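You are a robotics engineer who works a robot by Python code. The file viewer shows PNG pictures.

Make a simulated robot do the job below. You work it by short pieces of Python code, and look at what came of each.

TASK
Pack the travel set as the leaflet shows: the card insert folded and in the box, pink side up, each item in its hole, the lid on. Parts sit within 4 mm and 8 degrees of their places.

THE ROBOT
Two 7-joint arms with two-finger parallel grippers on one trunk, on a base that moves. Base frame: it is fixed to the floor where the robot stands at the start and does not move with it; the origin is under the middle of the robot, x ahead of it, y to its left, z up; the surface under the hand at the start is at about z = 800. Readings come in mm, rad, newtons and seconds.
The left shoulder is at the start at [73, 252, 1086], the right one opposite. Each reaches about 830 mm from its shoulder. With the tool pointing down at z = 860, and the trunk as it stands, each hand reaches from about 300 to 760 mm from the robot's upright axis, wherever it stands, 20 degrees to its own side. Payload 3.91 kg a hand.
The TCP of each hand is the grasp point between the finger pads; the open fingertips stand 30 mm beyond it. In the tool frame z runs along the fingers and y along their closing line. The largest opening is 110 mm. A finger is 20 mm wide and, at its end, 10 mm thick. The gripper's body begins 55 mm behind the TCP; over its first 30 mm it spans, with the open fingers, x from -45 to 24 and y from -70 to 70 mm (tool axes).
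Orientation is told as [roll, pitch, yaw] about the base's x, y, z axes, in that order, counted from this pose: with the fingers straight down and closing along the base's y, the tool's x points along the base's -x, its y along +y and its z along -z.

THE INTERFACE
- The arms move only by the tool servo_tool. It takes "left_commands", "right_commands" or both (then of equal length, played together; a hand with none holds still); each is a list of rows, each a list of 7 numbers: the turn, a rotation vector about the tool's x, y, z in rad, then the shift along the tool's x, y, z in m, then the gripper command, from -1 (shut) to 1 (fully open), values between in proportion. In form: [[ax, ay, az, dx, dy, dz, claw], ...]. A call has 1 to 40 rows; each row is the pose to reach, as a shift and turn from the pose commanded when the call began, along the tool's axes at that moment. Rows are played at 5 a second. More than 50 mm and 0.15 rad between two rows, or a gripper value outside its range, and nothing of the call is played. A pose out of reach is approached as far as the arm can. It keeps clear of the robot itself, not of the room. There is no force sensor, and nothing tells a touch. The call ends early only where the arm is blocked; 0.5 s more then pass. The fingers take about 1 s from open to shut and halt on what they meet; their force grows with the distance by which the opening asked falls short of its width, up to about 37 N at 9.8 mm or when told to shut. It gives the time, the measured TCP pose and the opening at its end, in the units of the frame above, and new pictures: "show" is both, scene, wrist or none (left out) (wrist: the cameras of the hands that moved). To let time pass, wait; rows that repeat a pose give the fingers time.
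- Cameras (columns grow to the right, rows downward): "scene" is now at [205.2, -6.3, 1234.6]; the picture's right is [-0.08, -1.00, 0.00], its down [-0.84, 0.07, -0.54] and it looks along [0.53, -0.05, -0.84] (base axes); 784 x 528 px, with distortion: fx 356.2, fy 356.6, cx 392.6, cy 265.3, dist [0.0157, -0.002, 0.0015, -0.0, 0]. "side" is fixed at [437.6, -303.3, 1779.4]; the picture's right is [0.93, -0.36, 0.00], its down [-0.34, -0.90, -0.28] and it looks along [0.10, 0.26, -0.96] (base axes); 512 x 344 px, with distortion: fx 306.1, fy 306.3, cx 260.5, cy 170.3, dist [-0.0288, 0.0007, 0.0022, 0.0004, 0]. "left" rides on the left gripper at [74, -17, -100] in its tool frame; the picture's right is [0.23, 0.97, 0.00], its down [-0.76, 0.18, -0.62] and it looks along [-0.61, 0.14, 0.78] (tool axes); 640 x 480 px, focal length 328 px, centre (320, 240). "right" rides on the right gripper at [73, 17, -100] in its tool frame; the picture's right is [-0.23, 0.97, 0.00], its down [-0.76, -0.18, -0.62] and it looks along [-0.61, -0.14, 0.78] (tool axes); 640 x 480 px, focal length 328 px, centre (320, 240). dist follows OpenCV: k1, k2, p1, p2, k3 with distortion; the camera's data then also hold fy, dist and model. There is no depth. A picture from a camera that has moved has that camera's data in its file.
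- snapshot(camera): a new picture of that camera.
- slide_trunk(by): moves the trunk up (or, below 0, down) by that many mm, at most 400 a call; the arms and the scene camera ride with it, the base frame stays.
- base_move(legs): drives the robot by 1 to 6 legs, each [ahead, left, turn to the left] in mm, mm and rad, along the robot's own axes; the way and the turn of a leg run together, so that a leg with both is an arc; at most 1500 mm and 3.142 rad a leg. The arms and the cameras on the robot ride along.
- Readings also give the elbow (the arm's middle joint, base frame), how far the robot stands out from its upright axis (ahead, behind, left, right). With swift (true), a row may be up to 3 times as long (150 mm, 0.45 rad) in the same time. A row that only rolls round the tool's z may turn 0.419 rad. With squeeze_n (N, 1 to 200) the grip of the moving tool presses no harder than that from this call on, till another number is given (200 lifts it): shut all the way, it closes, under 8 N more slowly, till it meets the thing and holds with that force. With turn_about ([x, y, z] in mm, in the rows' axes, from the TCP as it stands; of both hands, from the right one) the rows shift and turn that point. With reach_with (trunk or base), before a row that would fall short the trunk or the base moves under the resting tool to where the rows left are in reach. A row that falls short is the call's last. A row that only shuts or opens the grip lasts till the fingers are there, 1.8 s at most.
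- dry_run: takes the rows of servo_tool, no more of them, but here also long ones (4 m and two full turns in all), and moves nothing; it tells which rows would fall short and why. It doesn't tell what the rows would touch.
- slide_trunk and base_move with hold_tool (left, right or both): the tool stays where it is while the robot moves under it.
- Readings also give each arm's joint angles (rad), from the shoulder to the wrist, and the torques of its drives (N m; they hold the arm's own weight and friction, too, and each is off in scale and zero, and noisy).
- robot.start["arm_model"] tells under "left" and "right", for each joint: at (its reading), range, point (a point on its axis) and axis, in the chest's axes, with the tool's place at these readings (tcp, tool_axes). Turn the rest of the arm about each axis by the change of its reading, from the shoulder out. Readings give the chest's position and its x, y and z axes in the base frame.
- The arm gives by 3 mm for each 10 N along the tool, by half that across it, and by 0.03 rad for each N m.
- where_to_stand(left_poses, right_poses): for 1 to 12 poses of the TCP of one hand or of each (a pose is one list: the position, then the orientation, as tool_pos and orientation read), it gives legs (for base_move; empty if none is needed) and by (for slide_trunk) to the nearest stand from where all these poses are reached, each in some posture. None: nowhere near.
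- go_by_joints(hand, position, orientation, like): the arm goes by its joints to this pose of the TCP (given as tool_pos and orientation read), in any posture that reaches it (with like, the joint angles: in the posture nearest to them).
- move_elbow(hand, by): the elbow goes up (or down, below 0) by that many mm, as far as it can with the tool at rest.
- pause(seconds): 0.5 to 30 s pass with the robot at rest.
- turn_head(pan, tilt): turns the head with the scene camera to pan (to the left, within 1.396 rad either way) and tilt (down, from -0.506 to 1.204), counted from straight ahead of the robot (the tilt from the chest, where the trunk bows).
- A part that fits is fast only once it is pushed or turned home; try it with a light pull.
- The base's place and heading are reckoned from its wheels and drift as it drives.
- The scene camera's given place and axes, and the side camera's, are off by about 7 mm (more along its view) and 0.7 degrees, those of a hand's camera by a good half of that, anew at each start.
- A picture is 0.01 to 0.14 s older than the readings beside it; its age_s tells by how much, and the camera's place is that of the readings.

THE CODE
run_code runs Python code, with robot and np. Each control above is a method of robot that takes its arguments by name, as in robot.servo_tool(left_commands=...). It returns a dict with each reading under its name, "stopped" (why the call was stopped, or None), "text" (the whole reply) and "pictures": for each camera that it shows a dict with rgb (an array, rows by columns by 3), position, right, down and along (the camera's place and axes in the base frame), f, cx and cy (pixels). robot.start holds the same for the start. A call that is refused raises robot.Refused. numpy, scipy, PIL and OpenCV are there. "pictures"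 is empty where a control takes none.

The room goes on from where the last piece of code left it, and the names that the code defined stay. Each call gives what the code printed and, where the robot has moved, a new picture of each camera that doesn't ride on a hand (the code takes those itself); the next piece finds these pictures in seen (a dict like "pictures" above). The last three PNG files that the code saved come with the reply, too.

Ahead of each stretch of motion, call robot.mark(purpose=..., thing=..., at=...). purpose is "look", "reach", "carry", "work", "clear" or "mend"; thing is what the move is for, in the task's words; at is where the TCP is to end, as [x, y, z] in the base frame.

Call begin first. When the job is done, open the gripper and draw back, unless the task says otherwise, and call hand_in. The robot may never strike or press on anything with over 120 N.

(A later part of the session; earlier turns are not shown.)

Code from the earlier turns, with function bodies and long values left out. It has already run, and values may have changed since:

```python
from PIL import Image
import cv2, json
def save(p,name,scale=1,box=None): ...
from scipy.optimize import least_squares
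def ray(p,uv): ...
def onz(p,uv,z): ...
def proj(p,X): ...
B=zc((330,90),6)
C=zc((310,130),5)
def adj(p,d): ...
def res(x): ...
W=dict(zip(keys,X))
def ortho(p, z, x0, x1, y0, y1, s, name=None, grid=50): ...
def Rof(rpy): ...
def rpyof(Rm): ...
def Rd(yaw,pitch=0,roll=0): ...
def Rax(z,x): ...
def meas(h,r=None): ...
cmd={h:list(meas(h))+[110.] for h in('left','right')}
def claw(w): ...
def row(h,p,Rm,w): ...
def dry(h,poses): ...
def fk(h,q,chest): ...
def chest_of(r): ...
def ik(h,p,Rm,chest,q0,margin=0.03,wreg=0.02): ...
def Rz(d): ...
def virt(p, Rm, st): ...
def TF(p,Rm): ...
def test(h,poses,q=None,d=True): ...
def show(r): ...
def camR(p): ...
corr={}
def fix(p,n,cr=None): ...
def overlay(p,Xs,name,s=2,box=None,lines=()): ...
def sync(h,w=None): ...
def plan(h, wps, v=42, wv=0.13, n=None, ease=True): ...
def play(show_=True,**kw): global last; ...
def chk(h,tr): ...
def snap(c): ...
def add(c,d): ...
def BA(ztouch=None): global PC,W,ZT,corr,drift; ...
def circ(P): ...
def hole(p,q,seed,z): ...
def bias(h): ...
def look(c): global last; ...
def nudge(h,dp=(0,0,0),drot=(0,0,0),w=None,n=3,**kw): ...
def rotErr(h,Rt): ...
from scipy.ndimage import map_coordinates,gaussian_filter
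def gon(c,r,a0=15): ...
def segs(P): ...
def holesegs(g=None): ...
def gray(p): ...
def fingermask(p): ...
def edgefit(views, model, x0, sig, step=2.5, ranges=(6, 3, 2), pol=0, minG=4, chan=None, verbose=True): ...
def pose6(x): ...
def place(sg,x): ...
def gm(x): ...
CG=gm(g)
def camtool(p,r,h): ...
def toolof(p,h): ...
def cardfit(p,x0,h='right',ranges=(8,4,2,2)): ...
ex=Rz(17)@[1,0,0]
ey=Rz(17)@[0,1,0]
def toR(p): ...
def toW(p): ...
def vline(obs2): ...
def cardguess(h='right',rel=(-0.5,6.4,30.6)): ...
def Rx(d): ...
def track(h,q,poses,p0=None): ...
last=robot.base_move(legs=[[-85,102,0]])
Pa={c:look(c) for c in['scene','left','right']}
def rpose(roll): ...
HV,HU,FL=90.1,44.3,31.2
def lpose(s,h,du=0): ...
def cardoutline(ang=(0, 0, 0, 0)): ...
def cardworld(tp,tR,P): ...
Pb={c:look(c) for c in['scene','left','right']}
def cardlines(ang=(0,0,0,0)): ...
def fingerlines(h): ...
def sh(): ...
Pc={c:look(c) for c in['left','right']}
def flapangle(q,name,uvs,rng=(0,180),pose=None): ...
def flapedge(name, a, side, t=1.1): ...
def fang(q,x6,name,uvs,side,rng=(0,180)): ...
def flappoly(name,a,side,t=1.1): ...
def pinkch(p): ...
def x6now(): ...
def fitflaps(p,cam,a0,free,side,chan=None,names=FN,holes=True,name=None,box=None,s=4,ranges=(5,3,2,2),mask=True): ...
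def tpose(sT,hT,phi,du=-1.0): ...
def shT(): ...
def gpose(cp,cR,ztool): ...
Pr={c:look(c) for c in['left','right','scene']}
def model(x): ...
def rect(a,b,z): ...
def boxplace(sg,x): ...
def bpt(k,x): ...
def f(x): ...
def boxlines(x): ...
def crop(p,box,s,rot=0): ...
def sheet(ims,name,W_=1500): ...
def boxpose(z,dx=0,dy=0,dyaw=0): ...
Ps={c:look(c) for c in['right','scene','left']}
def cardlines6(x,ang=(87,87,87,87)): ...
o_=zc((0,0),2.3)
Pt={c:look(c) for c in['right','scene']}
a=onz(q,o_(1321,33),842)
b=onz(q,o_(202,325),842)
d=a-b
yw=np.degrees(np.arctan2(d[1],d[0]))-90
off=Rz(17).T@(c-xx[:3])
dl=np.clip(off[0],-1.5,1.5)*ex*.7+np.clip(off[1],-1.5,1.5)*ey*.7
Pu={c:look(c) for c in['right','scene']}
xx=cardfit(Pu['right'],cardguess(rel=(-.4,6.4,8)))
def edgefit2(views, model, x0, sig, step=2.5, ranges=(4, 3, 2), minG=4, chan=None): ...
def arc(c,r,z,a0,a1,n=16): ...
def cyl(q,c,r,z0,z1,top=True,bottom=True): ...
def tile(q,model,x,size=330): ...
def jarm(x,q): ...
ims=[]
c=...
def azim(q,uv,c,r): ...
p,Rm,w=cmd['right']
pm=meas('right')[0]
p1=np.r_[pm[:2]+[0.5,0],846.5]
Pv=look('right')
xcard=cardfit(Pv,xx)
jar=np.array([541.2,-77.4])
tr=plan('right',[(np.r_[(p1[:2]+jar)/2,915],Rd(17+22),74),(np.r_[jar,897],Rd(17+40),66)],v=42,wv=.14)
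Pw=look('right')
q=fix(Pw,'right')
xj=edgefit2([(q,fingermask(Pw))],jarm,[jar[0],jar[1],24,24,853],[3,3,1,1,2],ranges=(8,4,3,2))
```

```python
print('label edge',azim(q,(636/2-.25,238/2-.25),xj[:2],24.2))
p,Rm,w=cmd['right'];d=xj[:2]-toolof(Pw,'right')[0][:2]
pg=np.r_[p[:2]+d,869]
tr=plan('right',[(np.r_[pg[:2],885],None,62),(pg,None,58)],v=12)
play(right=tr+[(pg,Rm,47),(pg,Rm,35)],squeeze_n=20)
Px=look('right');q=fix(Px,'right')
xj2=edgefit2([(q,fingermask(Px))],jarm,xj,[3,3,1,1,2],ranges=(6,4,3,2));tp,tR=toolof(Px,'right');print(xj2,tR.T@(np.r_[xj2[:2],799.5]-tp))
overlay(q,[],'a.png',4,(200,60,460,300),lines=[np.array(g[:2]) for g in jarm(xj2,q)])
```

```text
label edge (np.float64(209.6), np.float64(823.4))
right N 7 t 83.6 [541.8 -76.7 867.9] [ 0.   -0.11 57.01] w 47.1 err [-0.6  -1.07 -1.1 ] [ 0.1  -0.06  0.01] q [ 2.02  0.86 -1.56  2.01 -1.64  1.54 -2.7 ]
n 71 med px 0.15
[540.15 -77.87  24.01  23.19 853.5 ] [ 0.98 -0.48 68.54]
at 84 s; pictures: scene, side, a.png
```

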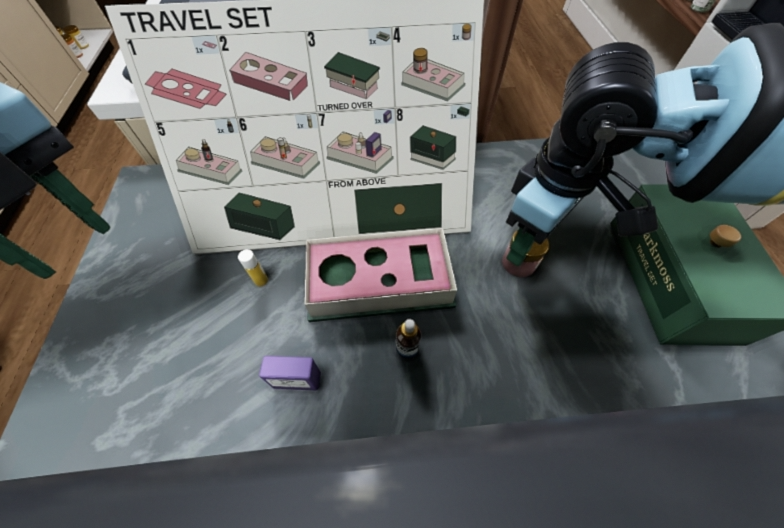

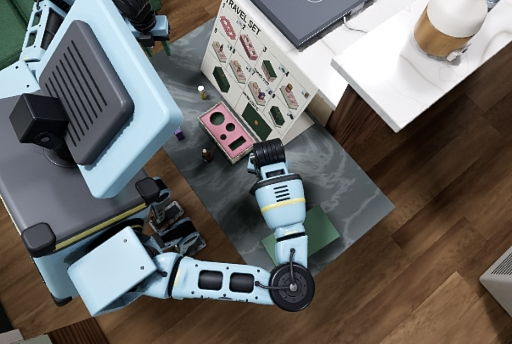

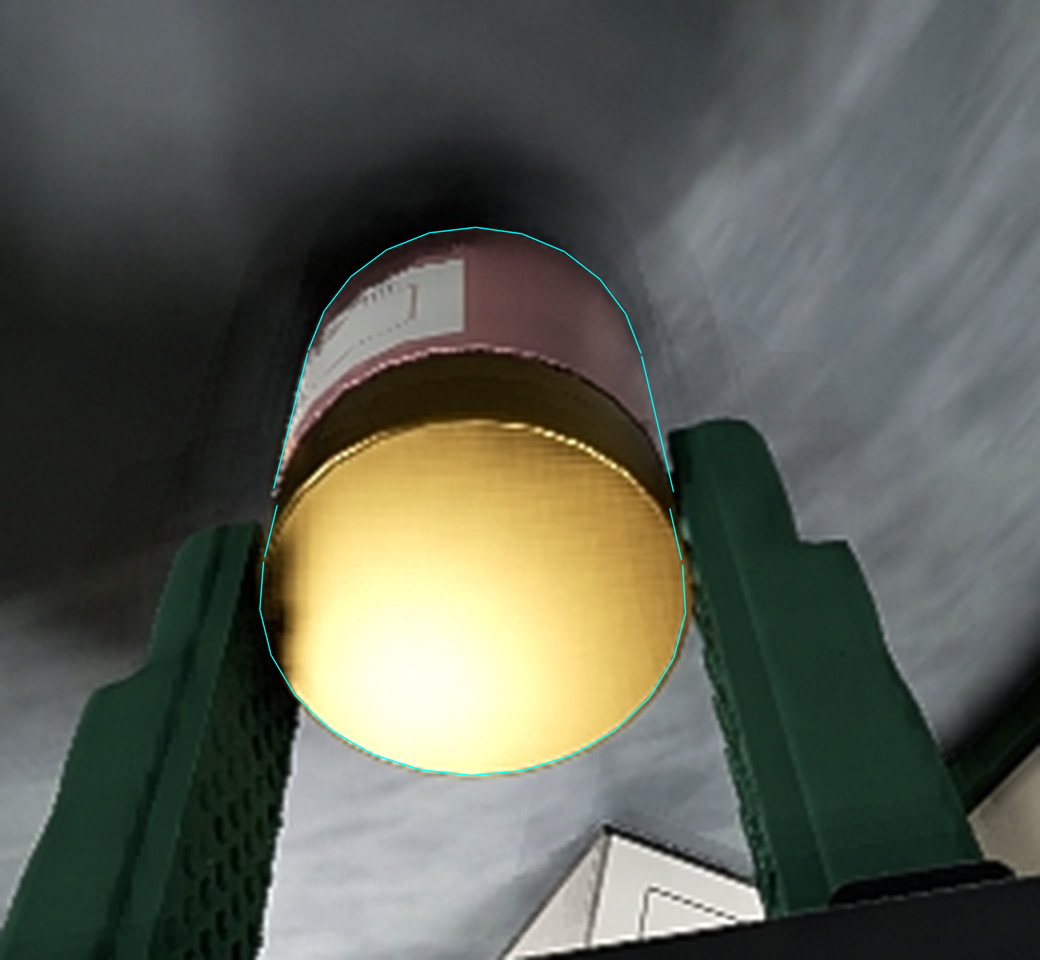

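```python
JREL=tR.T@(np.r_[xj2[:2],799.5]-tp)
def holepos(k,x=None):
    x=xcard if x is None else x;cp,cR=pose6(x)
    c=CG[k][:2] if k!='rect' else [(CG[k][0]+CG[k][1])/2,(CG[k][2]+CG[k][3])/2]
    return cp+cR@np.r_[c,0]
Rj=Rd(17-65);pj=holepos('big')+[0,0,6]-Rj@JREL+[0.6,1.0,1.0]
robot.mark(purpose='carry',thing='jar',at=list(pj-[0,0,37]))
p,Rm,w=cmd['right']
tr=plan('right',[(p+[0,0,40],Rd(17+36),None),(p*.7+pj*.3+[0,0,55],Rd(17+8),None),(pj*.85+p*.15+[0,0,28],Rd(17-50),None),(pj,Rj,None)],v=36,wv=.14)
print(len(tr),[round(t[0][2]) for t in tr]);chk('right',tr);play(right=tr)
Py={c:look(c) for c in['right','scene']}
q=fix(Py['right'],'right');tp,tR=toolof(Py['right'],'right');jb=tp+tR@JREL
overlay(q,[],'a.png',2.3,(0,0,640,330),lines=[np.array(g[:2]) for g in place(holesegs(),xcard)+cyl(q,jb[:2],24,jb[2],jb[2]+53)])
save(Py['scene'],'b.png',6,(285,190,485,340))
```

```text
16 [880, 906, 920, 930, 936, 937, 937, 937, 937, 937, 936, 936, 935, 928, 917, 914]
every row is in reach
right N 16 t 87.3 [458.6 171.2 913.8] [  0.06   0.06 -48.01] w 47.2 err [-0.42  0.29  0.24] [ 0.08 -0.   -0.01] q [ 2.15  0.12 -1.57  1.63 -1.53  1.57 -0.51]
at 87 s; pictures: scene, side, a.png, b.png
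```

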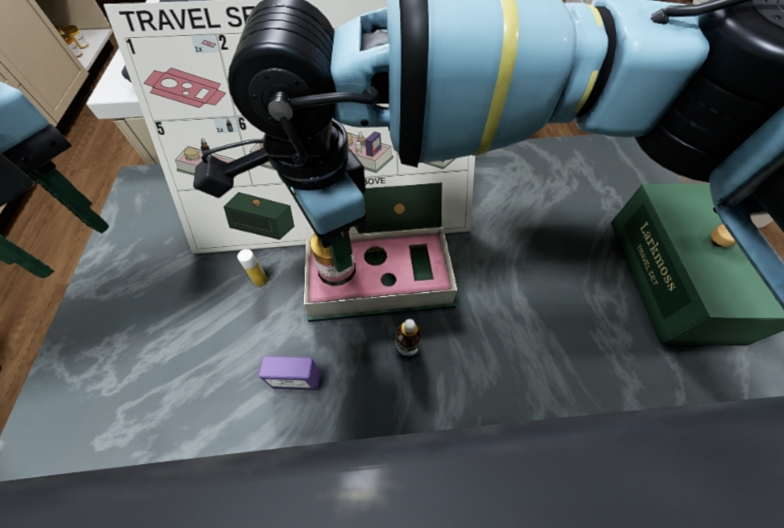

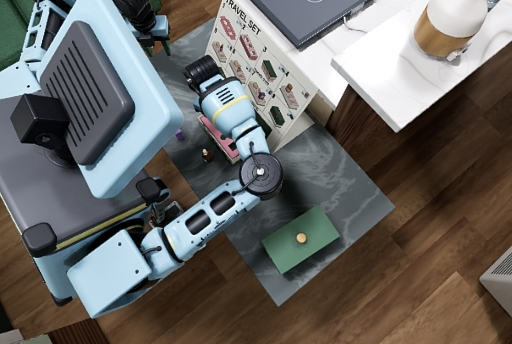

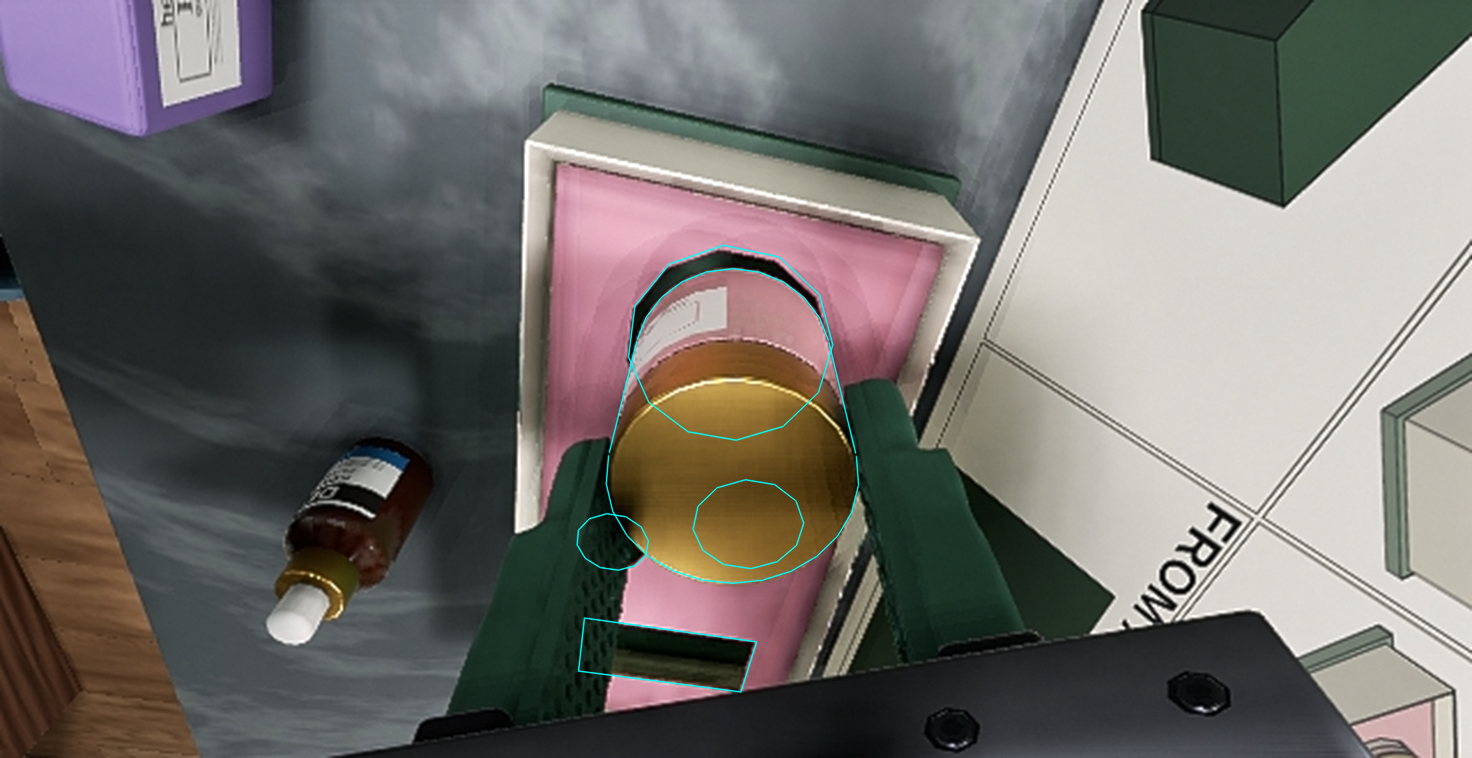

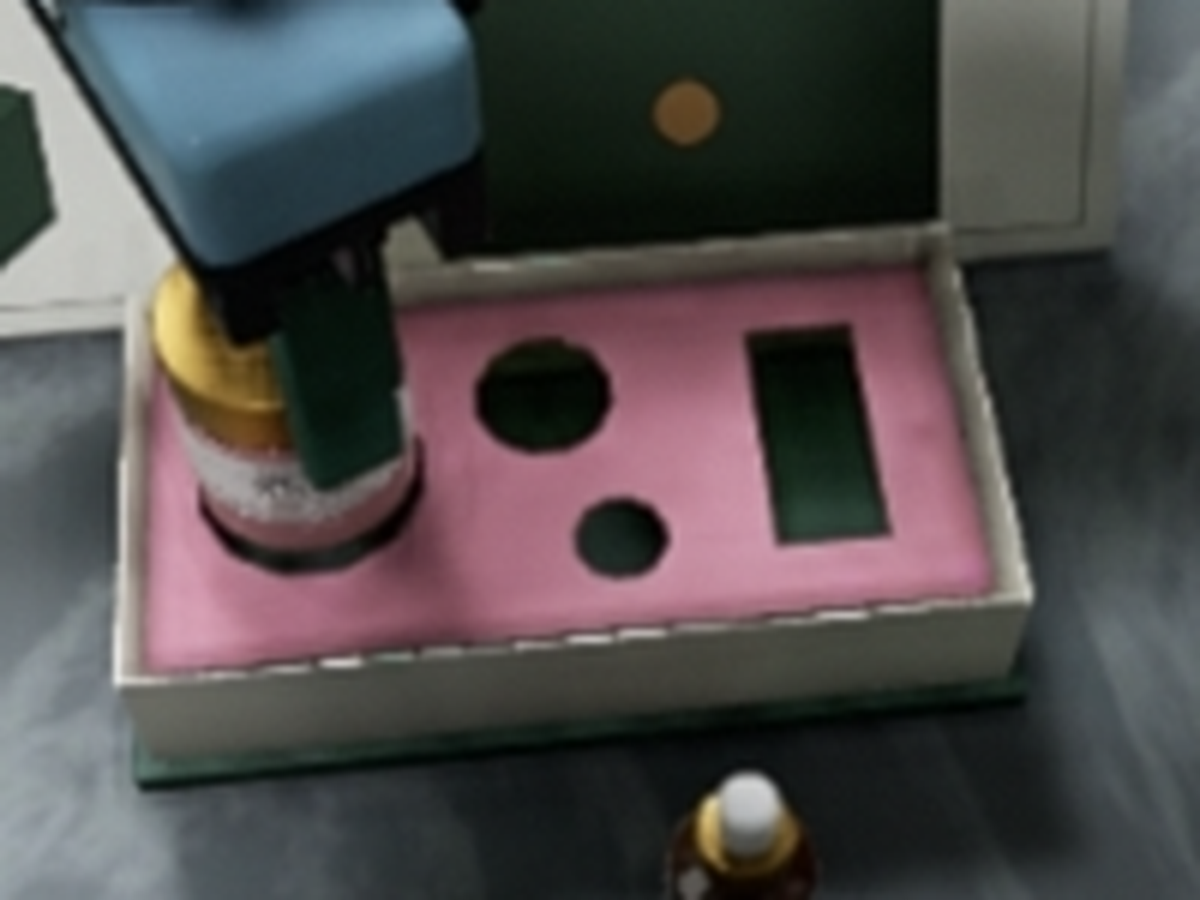

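```python
def polymask(q,pts,grow=3):
    m=np.zeros(q['rgb'].shape[:2],np.uint8);cv2.fillConvexPoly(m,cv2.convexHull(np.round(proj(q,pts)).astype(np.int32)),1)
    return cv2.dilate(m,np.ones((2*grow+1,2*grow+1))) if grow else m
def cylpts(c,r,z0,z1): return np.array([(c[0]+r*np.cos(a),c[1]+r*np.sin(a),z) for a in np.linspace(0,6.283,24) for z in(z0,z1)])
def pinkedge(p):
    im=p['rgb'].astype(float);pk=((im[...,0]>im[...,1]*1.15+8)&(im[...,2]>im[...,1])&(im[...,0]>70)).astype(np.uint8)
    return 1-cv2.dilate(pk,np.ones((9,9)))
def gripmask(p,h):
    m=np.zeros((480,640),np.uint8)
    poly=[(45,410),(92,332),(548,262),(612,340),(640,380),(640,480),(0,480)] if h=='right' else [(10,338),(78,256),(552,328),(604,412),(640,480),(0,480),(0,350)]
    cv2.fillPoly(m,[np.array(poly,np.int32)],1);tp,tR=toolof(p,h);w=last[h+'_width'];q=fix(p,h)
    for sg in(-1,1): m|=polymask(q,np.array([tp+tR@[xx_,sg*(w/2+yy),zz] for xx_ in(-10,10) for yy,zz in[(0,30),(10,30),(17,2),(0,-55),(20,-55)]]),4)
    return m
def deckfit(p,h,x0,occl=(),name=None,box=(0,0,640,330),s=2.3,extra=(),ranges=(5,3,2,2)):
    q=fix(p,h);m=gripmask(p,h)|pinkedge(p)
    for o in occl: m|=polymask(q,o,2)
    sg=[(a,b,1) for a,b in holesegs()]+[(np.array(a,float),np.array(b,float),-1) for a,b in segs(rect(HU,HV,0))]
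    x=edgefit([(q,m)],lambda x:place(sg,x),x0,[4,4,1.5,.4,.4,1.5],ranges=ranges,step=2,chan=lambda p:gaussian_filter(p['rgb'].astype(float)@[1.3,-.6,.3],.5))
    if name: overlay(q,[],name,s,box,lines=[np.array(g[:2]) for g in place(sg,x)+list(extra)])
    return x
xj3=edgefit2([(q,gripmask(Py['right'],'right'))],lambda x,q:cyl(q,x[:2],24.0,jb[2],jb[2]+38,top=False)+cyl(q,x[:2],x[2],jb[2]+40,jb[2]+53.5,bottom=False),[jb[0],jb[1],23.4],[2,2,.5],ranges=(2,2))
xc1=deckfit(Py['right'],'right',xcard,[cylpts(jb,24,jb[2],jb[2]+54)],'a.png',(200,40,450,320),4,extra=cyl(q,xj3[:2],24,jb[2],jb[2]+53))
print(xc1,xj3,jb);d=holepos('big',xc1)-np.r_[xj3[:2],jb[2]];print('hole-jar',d,tR.T@d)
```

```text
n 55 med px 0.15
n 196 med px 0.19
[473.21 116.74 837.2    0.01   0.74  17.02] [458.58 169.32  24.09] [458.68 169.34 844.66]
hole-jar [-1.11 -0.38 -7.46] [ 0.44 -1.09  7.46]
at 87 s; pictures: a.png
```

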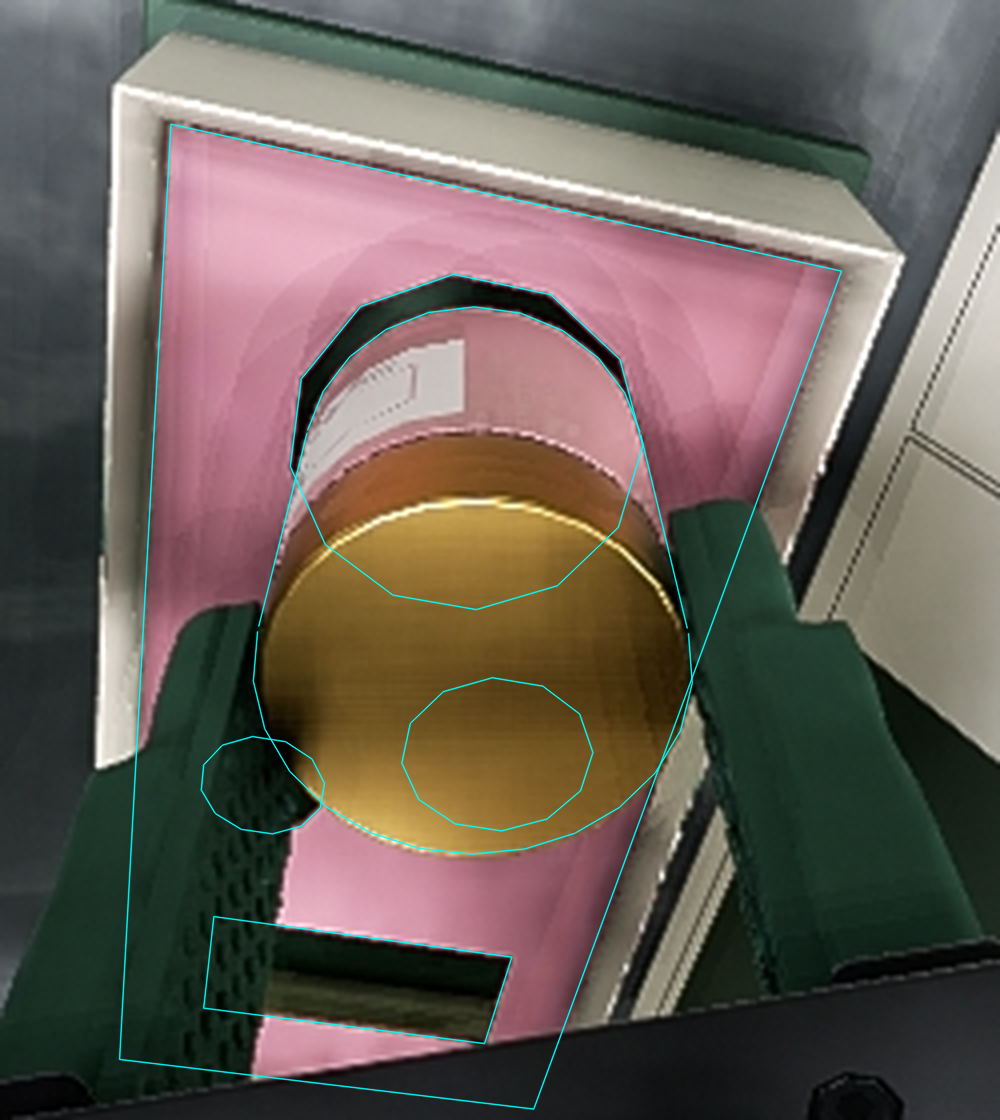

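```python
p,Rm,w=cmd['right'];dl=np.r_[d[:2],0]
play(right=[(p+dl-[0,0,2],Rm,w),(p+dl-[0,0,4.5],Rm,w),(p+dl-[0,0,7],Rm,w),(p+dl-[0,0,9.5],Rm,w),(p+dl-[0,0,11.5],Rm,w)])
def itemcheck(h,REL,r,H,hole,x0,name='a.png',box=(200,40,450,320),occl=()):
    P=look(h);q=fix(P,h);tp,tR=toolof(P,h);b=tp+tR@REL
    xc=deckfit(P,h,x0,[cylpts(b,r,max(b[2],837.5),b[2]+H)]+list(occl),name,box,4,extra=cyl(q,b[:2],r,b[2],b[2]+H))
    d=holepos(hole,xc)-b;print('card',xc,'hole-item',d,tR.T@d);return d,xc,P
d,xc1,Pz=itemcheck('right',JREL,24,53.5,'big',xcard)
```

```text
right N 5 t 88.6 [456.4 168.3 901.6] [ -0.06  -0.06 -48.01] w 47.2 err [-1.52 -2.23 -0.46] [-0.08  0.   -0.01] q [ 2.13  0.12 -1.58  1.64 -1.55  1.56 -0.5 ]
n 165 med px 0.17
card [473.35 117.03 837.7    0.     1.27  16.94] hole-item [ 0.68 -0.02  4.78] [-0.46  0.5  -4.78]
at 89 s; pictures: scene, side, a.png
```

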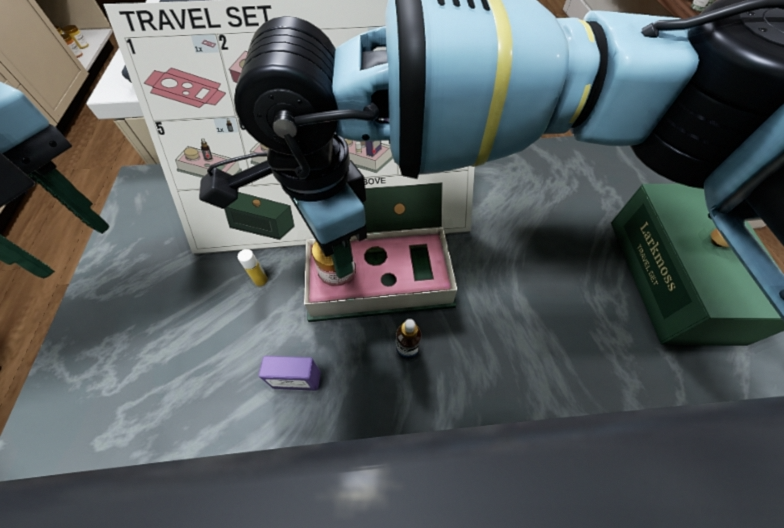

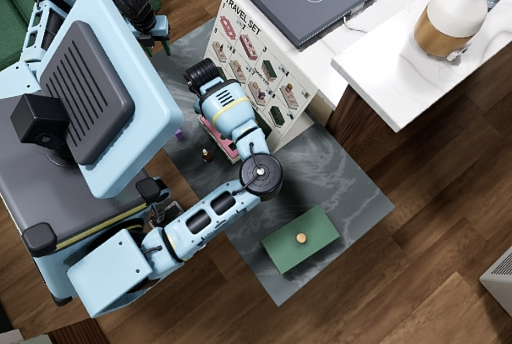

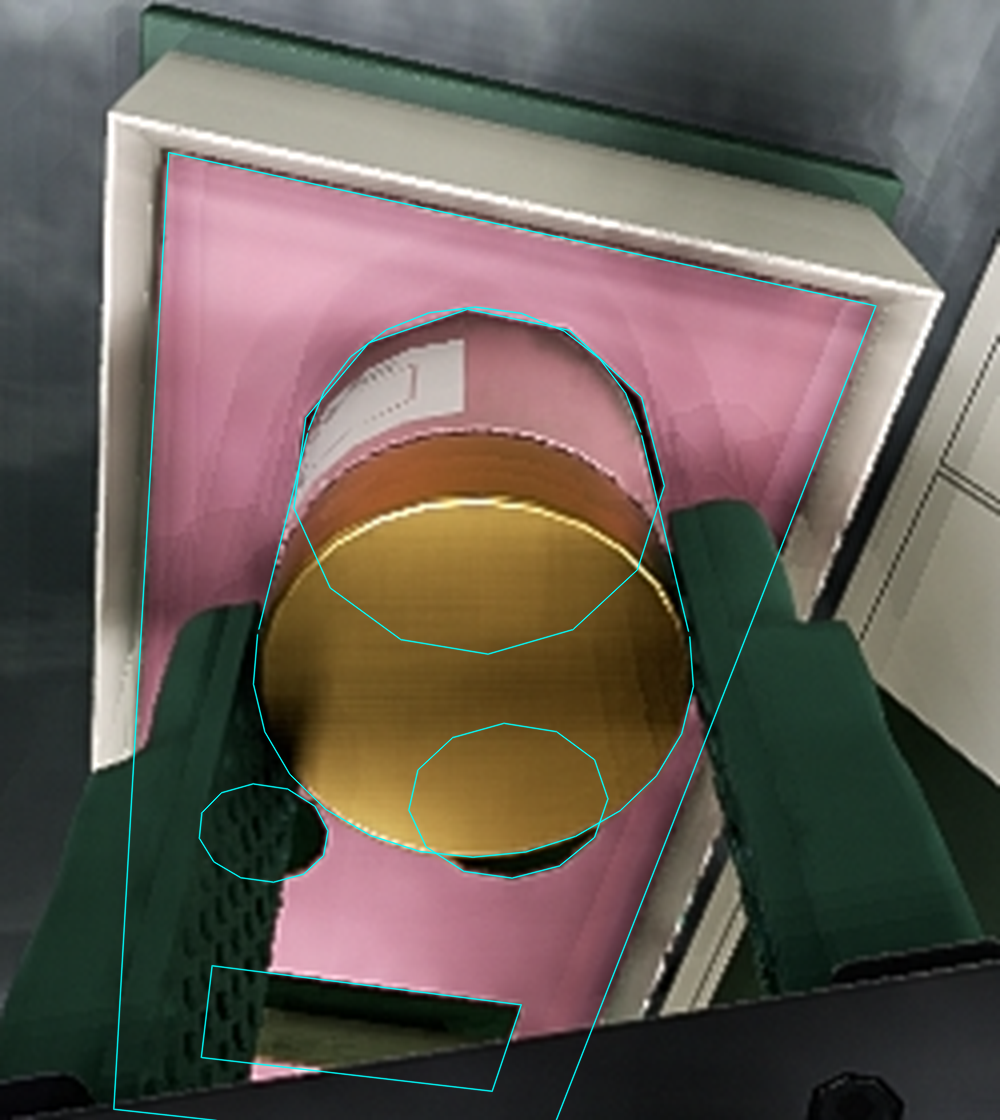

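```python
p,Rm,w=cmd['right']
play(right=plan('right',[(p+[0.5,0.2,-28],None,None)],v=8));print(last['right_joint torques'])
d,xc1,Pz=itemcheck('right',JREL,24,53.5,'big',xcard,box=(180,40,480,320))
```

```text
right N 6 t 89.9 [456.4 172.2 877.3] [  0.11   0.06 -47.9 ] w 47.2 err [-2.02  1.47  3.24] [ 0.12 -0.05  0.1 ] q [ 2.09  0.12 -1.62  1.62 -1.59  1.52 -0.5 ]
[15.78, -0.48, 7.38, 0.15, -0.24, -0.1, 0.03]
n 139 med px 0.14
card [473.61 117.12 836.82   0.34   0.5   17.05] hole-item [ 0.48 -1.3  30.03] [ -1.23  -0.51 -30.03]
at 90 s; pictures: scene, side, a.png
```

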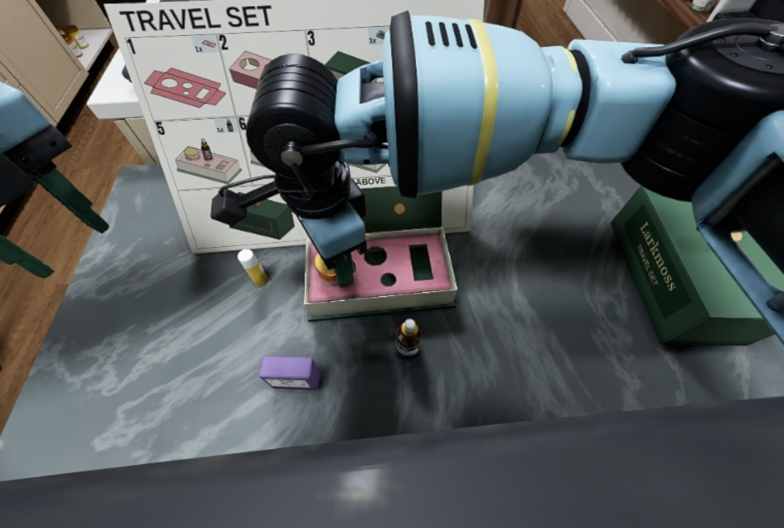

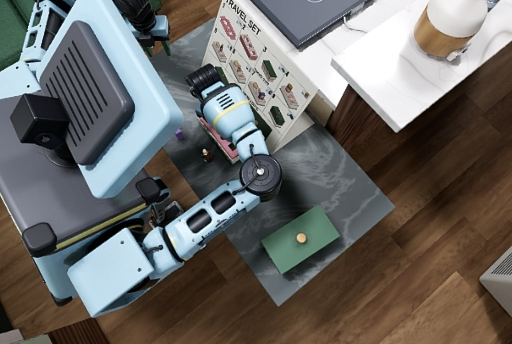

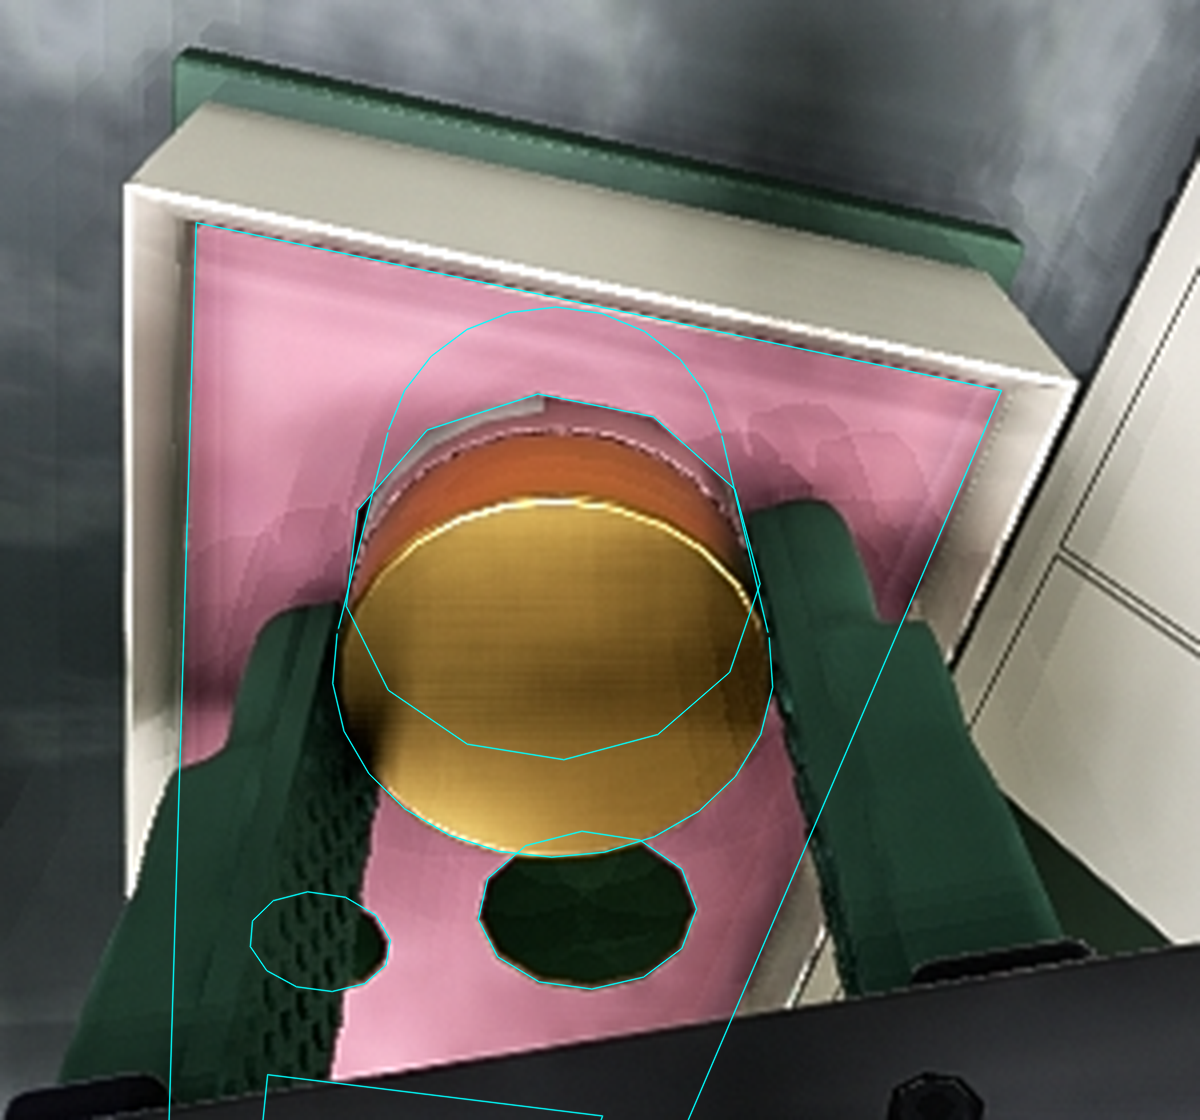

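```python
def dropm(x,q):
    c=x[:2];z0=799.4
    return cyl(q,c,x[2],z0,z0+x[3],top=False)+cyl(q,c,x[4],z0+x[5],z0+x[6],top=False,bottom=False)+cyl(q,c,x[7],z0+x[6]+3,z0+x[8],bottom=False)
x0=[384,61,15,38,9.3,50,59,6,74];ims=[]
for p,c in[(Py['right'],'right'),(Pr['right'],'right'),(Pa['left'],'left'),(Pb['scene'],'scene')]:
    q=fix(p,c);x=edgefit2([(q,None)],dropm,x0,[3,3,2,.1,2,.1,.1,2,3],ranges=(7,4,3,2),step=1.5);print(x,toR(np.r_[x[:2],0]));ims.append(tile(q,dropm,x,480))
    if len(ims)==1: xd=x
sheet(ims,'a.png',1000)
save(Py['right'],'b.png',9,(105,180,205,290))
q=fix(Py['right'],'right');print(azim(q,o_(399,478),xd[:2],xd[2]),azim(q,o_(385,498),xd[:2],xd[2]))
```

```text
n 101 med px 0.21
[384.67  60.15  14.48  38.     9.18  50.    59.     5.54  75.38] [351.95 -41.36   0.  ]
n 92 med px 0.24
[384.36  62.46  15.13  38.     9.53  50.    59.     5.8   74.49] [352.33 -39.05   0.  ]
n 92 med px 0.32
[388.73  57.74  14.74  38.     9.23  50.    59.     5.8   65.54] [355.13 -44.85   0.  ]
n 100 med px 0.38
[384.6   60.57  12.8   38.     9.26  50.    59.     4.5   74.32] [352.02 -40.94   0.  ]
(np.float64(50.3), np.float64(815.5)) (np.float64(51.6), np.float64(827.0))
at 90 s; pictures: a.png, b.png
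```

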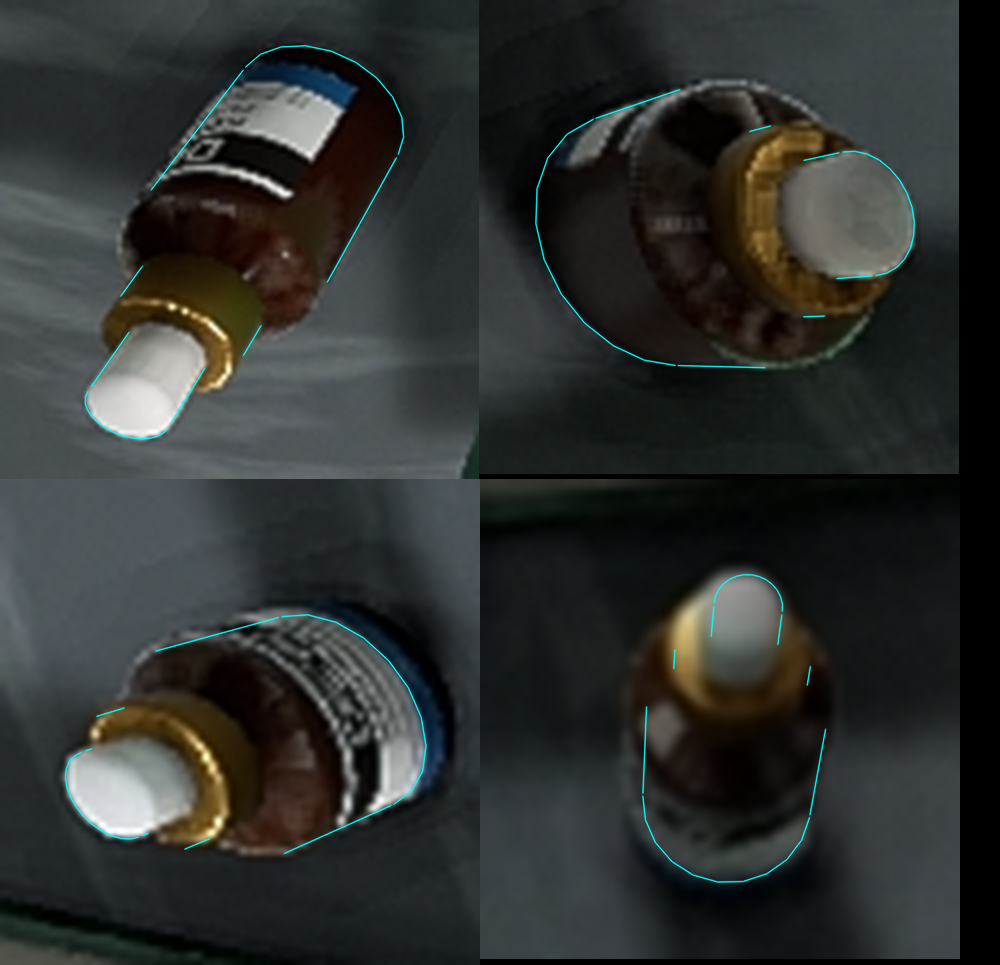

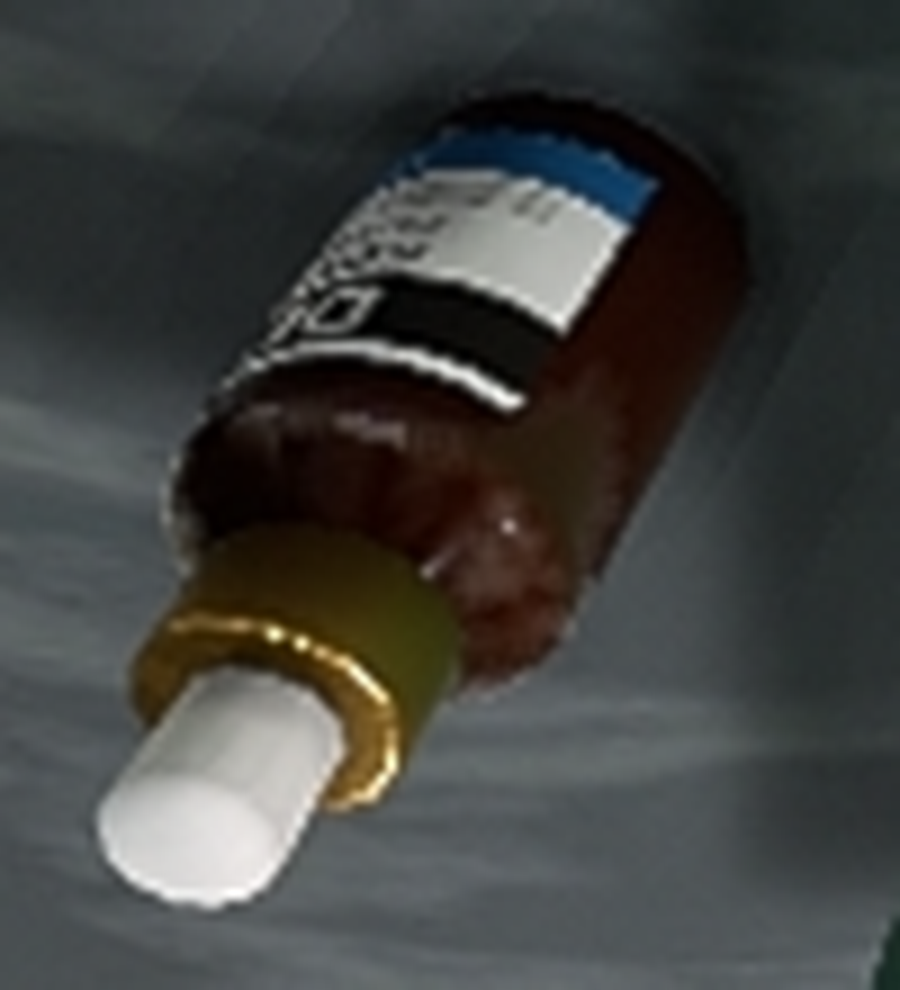

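```python
p,Rm,w=cmd['right'];pm=meas('right')[0]
robot.mark(purpose='clear',thing='jar',at=list(pm+[0,0,35]))
p1=np.r_[pm[:2]+[1.0,0.3],877.3]
play(right=[(p1,Rm,44),(p1,Rm,54),(p1+[0,0,2],Rm,59),(p1+[0,0,12],Rm,59),(p1+[0,0,28],Rm,59)],show_=False)
dp=np.array([384.5,61.3])
robot.mark(purpose='reach',thing='dropper bottle',at=[dp[0],dp[1],879])
tr=plan('right',[(np.r_[p1[:2]*.75+dp*.25,925],None,52),(np.r_[p1[:2]*.2+dp*.8,925],None,42),(np.r_[dp+[.6,1],913],Rd(17-62),36)],v=36)
chk('right',tr);play(right=tr)
PA=look('right');q=fix(PA,'right')
x0=np.r_[dp,15,38,9.3,50,59,5.8,75]
xd=edgefit2([(q,gripmask(PA,'right'))],dropm,x0,[3,3,1,.1,1,.1,.1,1,2],ranges=(6,4,3,2),step=1.5);print(xd,toolof(PA,'right')[0])
overlay(q,[],'a.png',7,(250,80,400,240),lines=[np.array(g[:2]) for g in dropm(xd,q)]);save(PA,'b.png',2)
```

```text
every row is in reach
right N 6 t 93.0 [384.7  62.7 913.5] [ -0.11   0.17 -44.98] w 35.8 err [-0.4  0.4  0.5] [0.04 0.2  0.02] q [ 2.15  0.38 -1.56  2.17 -1.52  1.57 -0.27]
n 81 med px 0.29
[386.05  56.4   15.49  38.     8.54  50.    59.     5.94  67.46] [385.33  62.08 913.11]
at 93 s; pictures: scene, side, a.png, b.png
```

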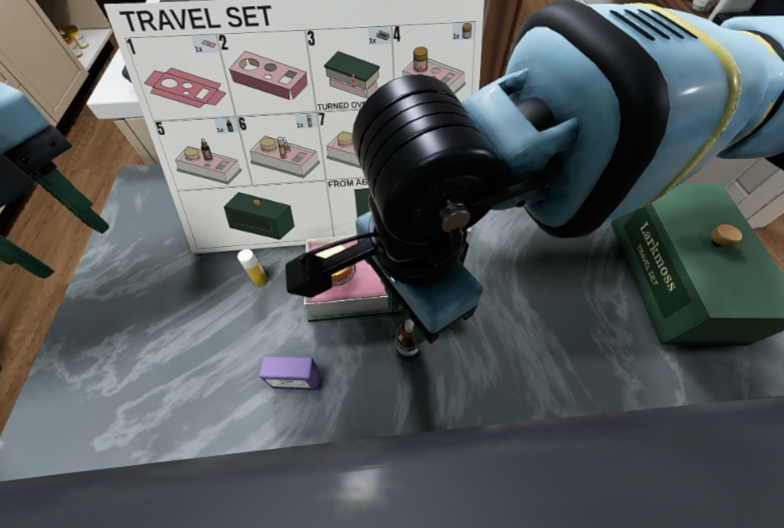

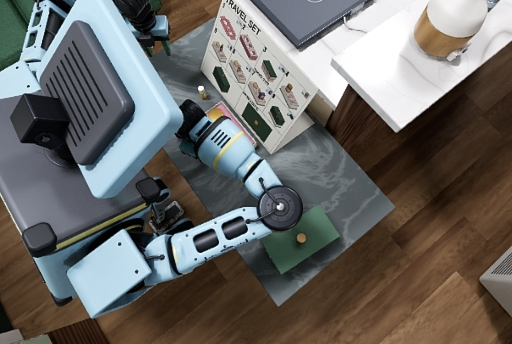

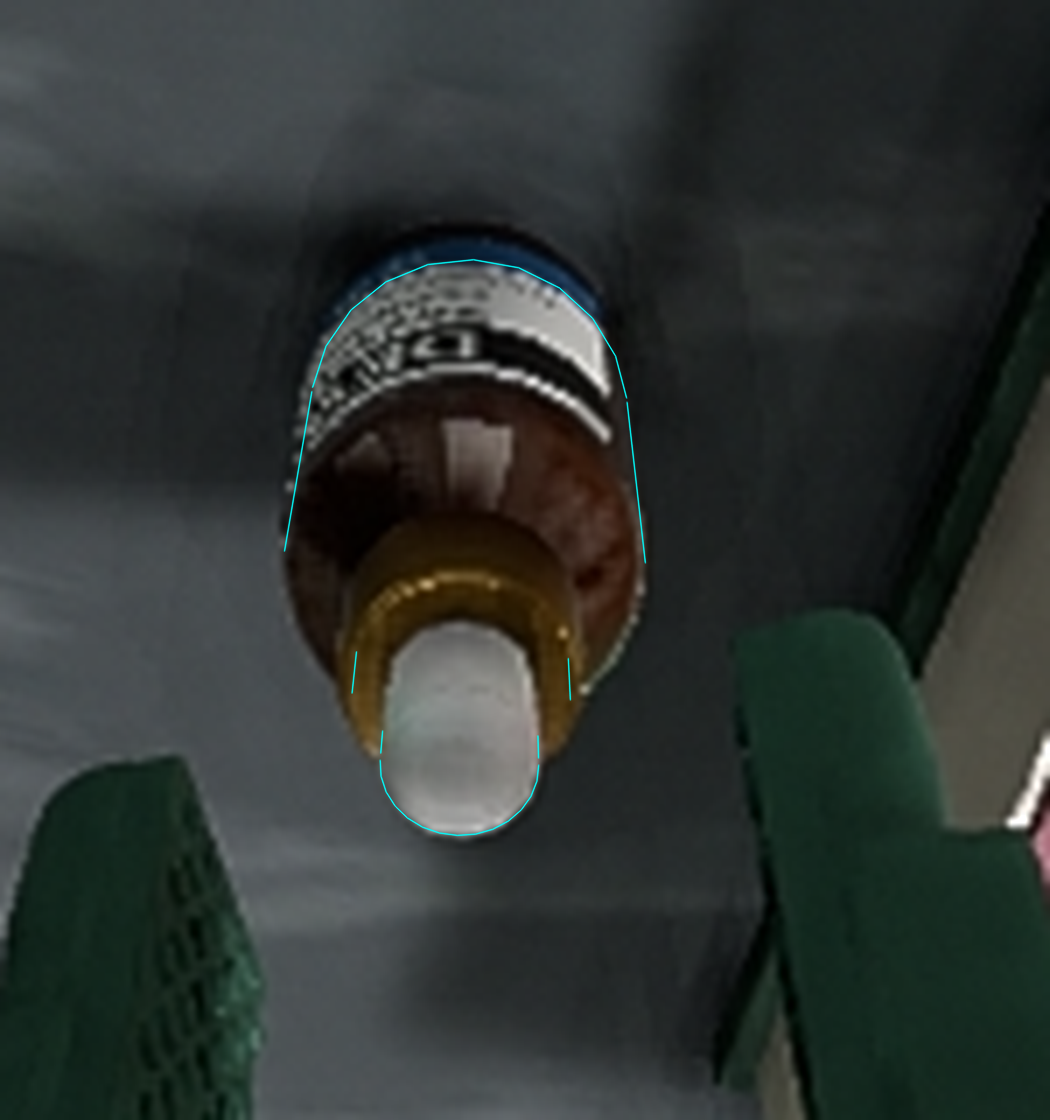

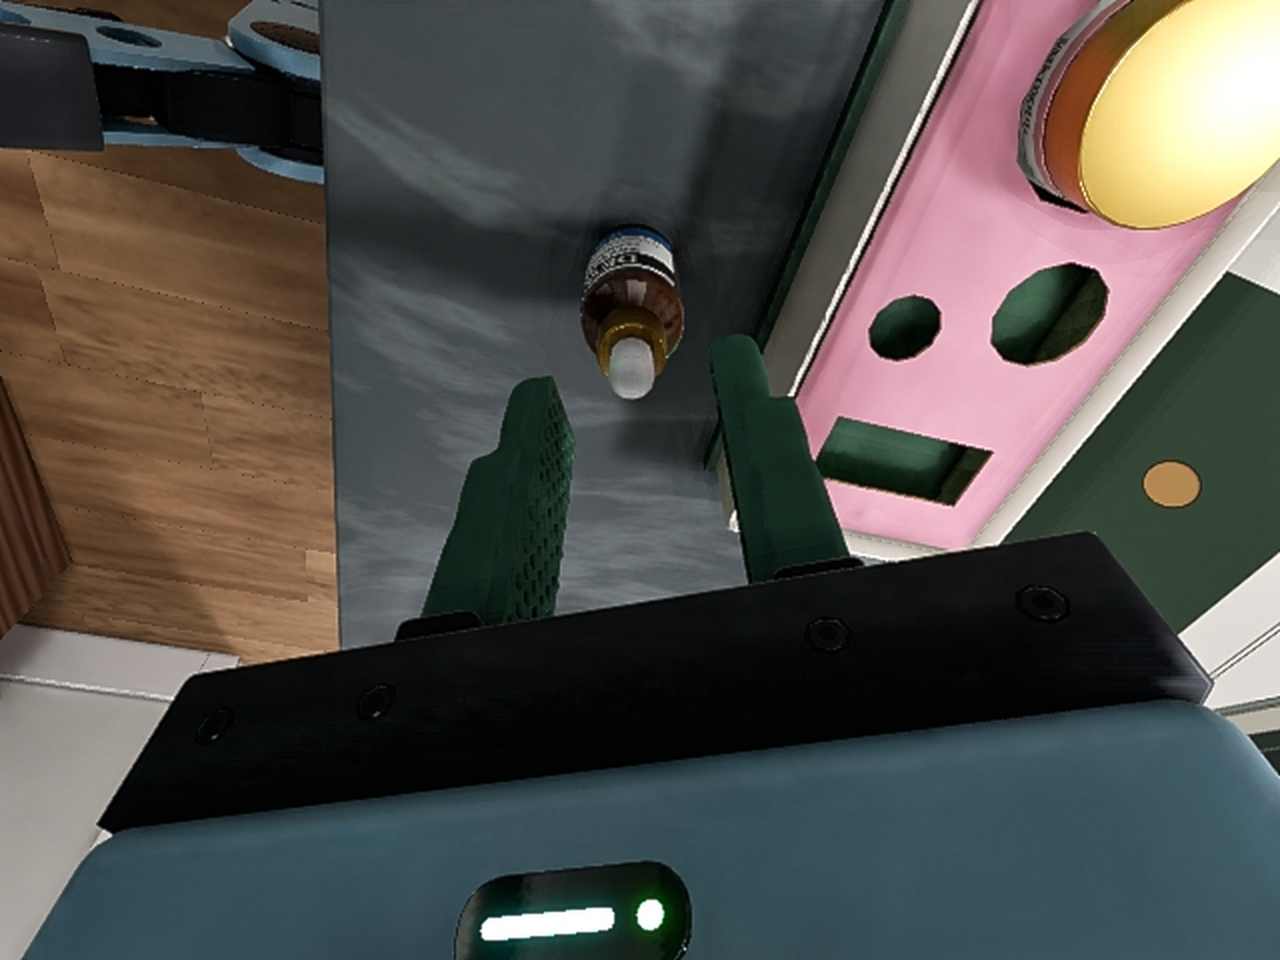

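```python
P=look('right');q=fix(P,'right')
print(toolof(P,'right'))
c=np.array([384.5,61.3])
overlay(q,[],'a.png',3.5,(200,60,480,340),lines=[np.array(g[:2]) for g in cyl(q,c,15,799.4,799.4+42,top=False)+cyl(q,c,9.3,799.4+48,799.4+59)+cyl(q,c,5.8,799.4+60,799.4+75,bottom=False)])
save(P,'b.png',1.6)
save(look('scene'),'c.png',1.5)
print(corr)
```

```text
(array([385.33,  62.08, 913.11]), array([[-0.71,  0.71, -0.01],
       [ 0.71,  0.71,  0.  ],
       [ 0.  , -0.  , -1.  ]]))
{'scene': array([ 0.07,  0.46, -6.49, -0.  ,  0.01,  0.01]), 'side': array([ 0.31,  0.3 , 12.04, -0.  , -0.01,  0.  ]), 'left': array([ 0.07, -1.26, -3.  ,  0.  , -0.  ,  0.  ]), 'right': array([ 1.18, -1.49, -7.76, -0.  ,  0.  ,  0.  ])}
at 93 s; pictures: a.png, b.png, c.png
```

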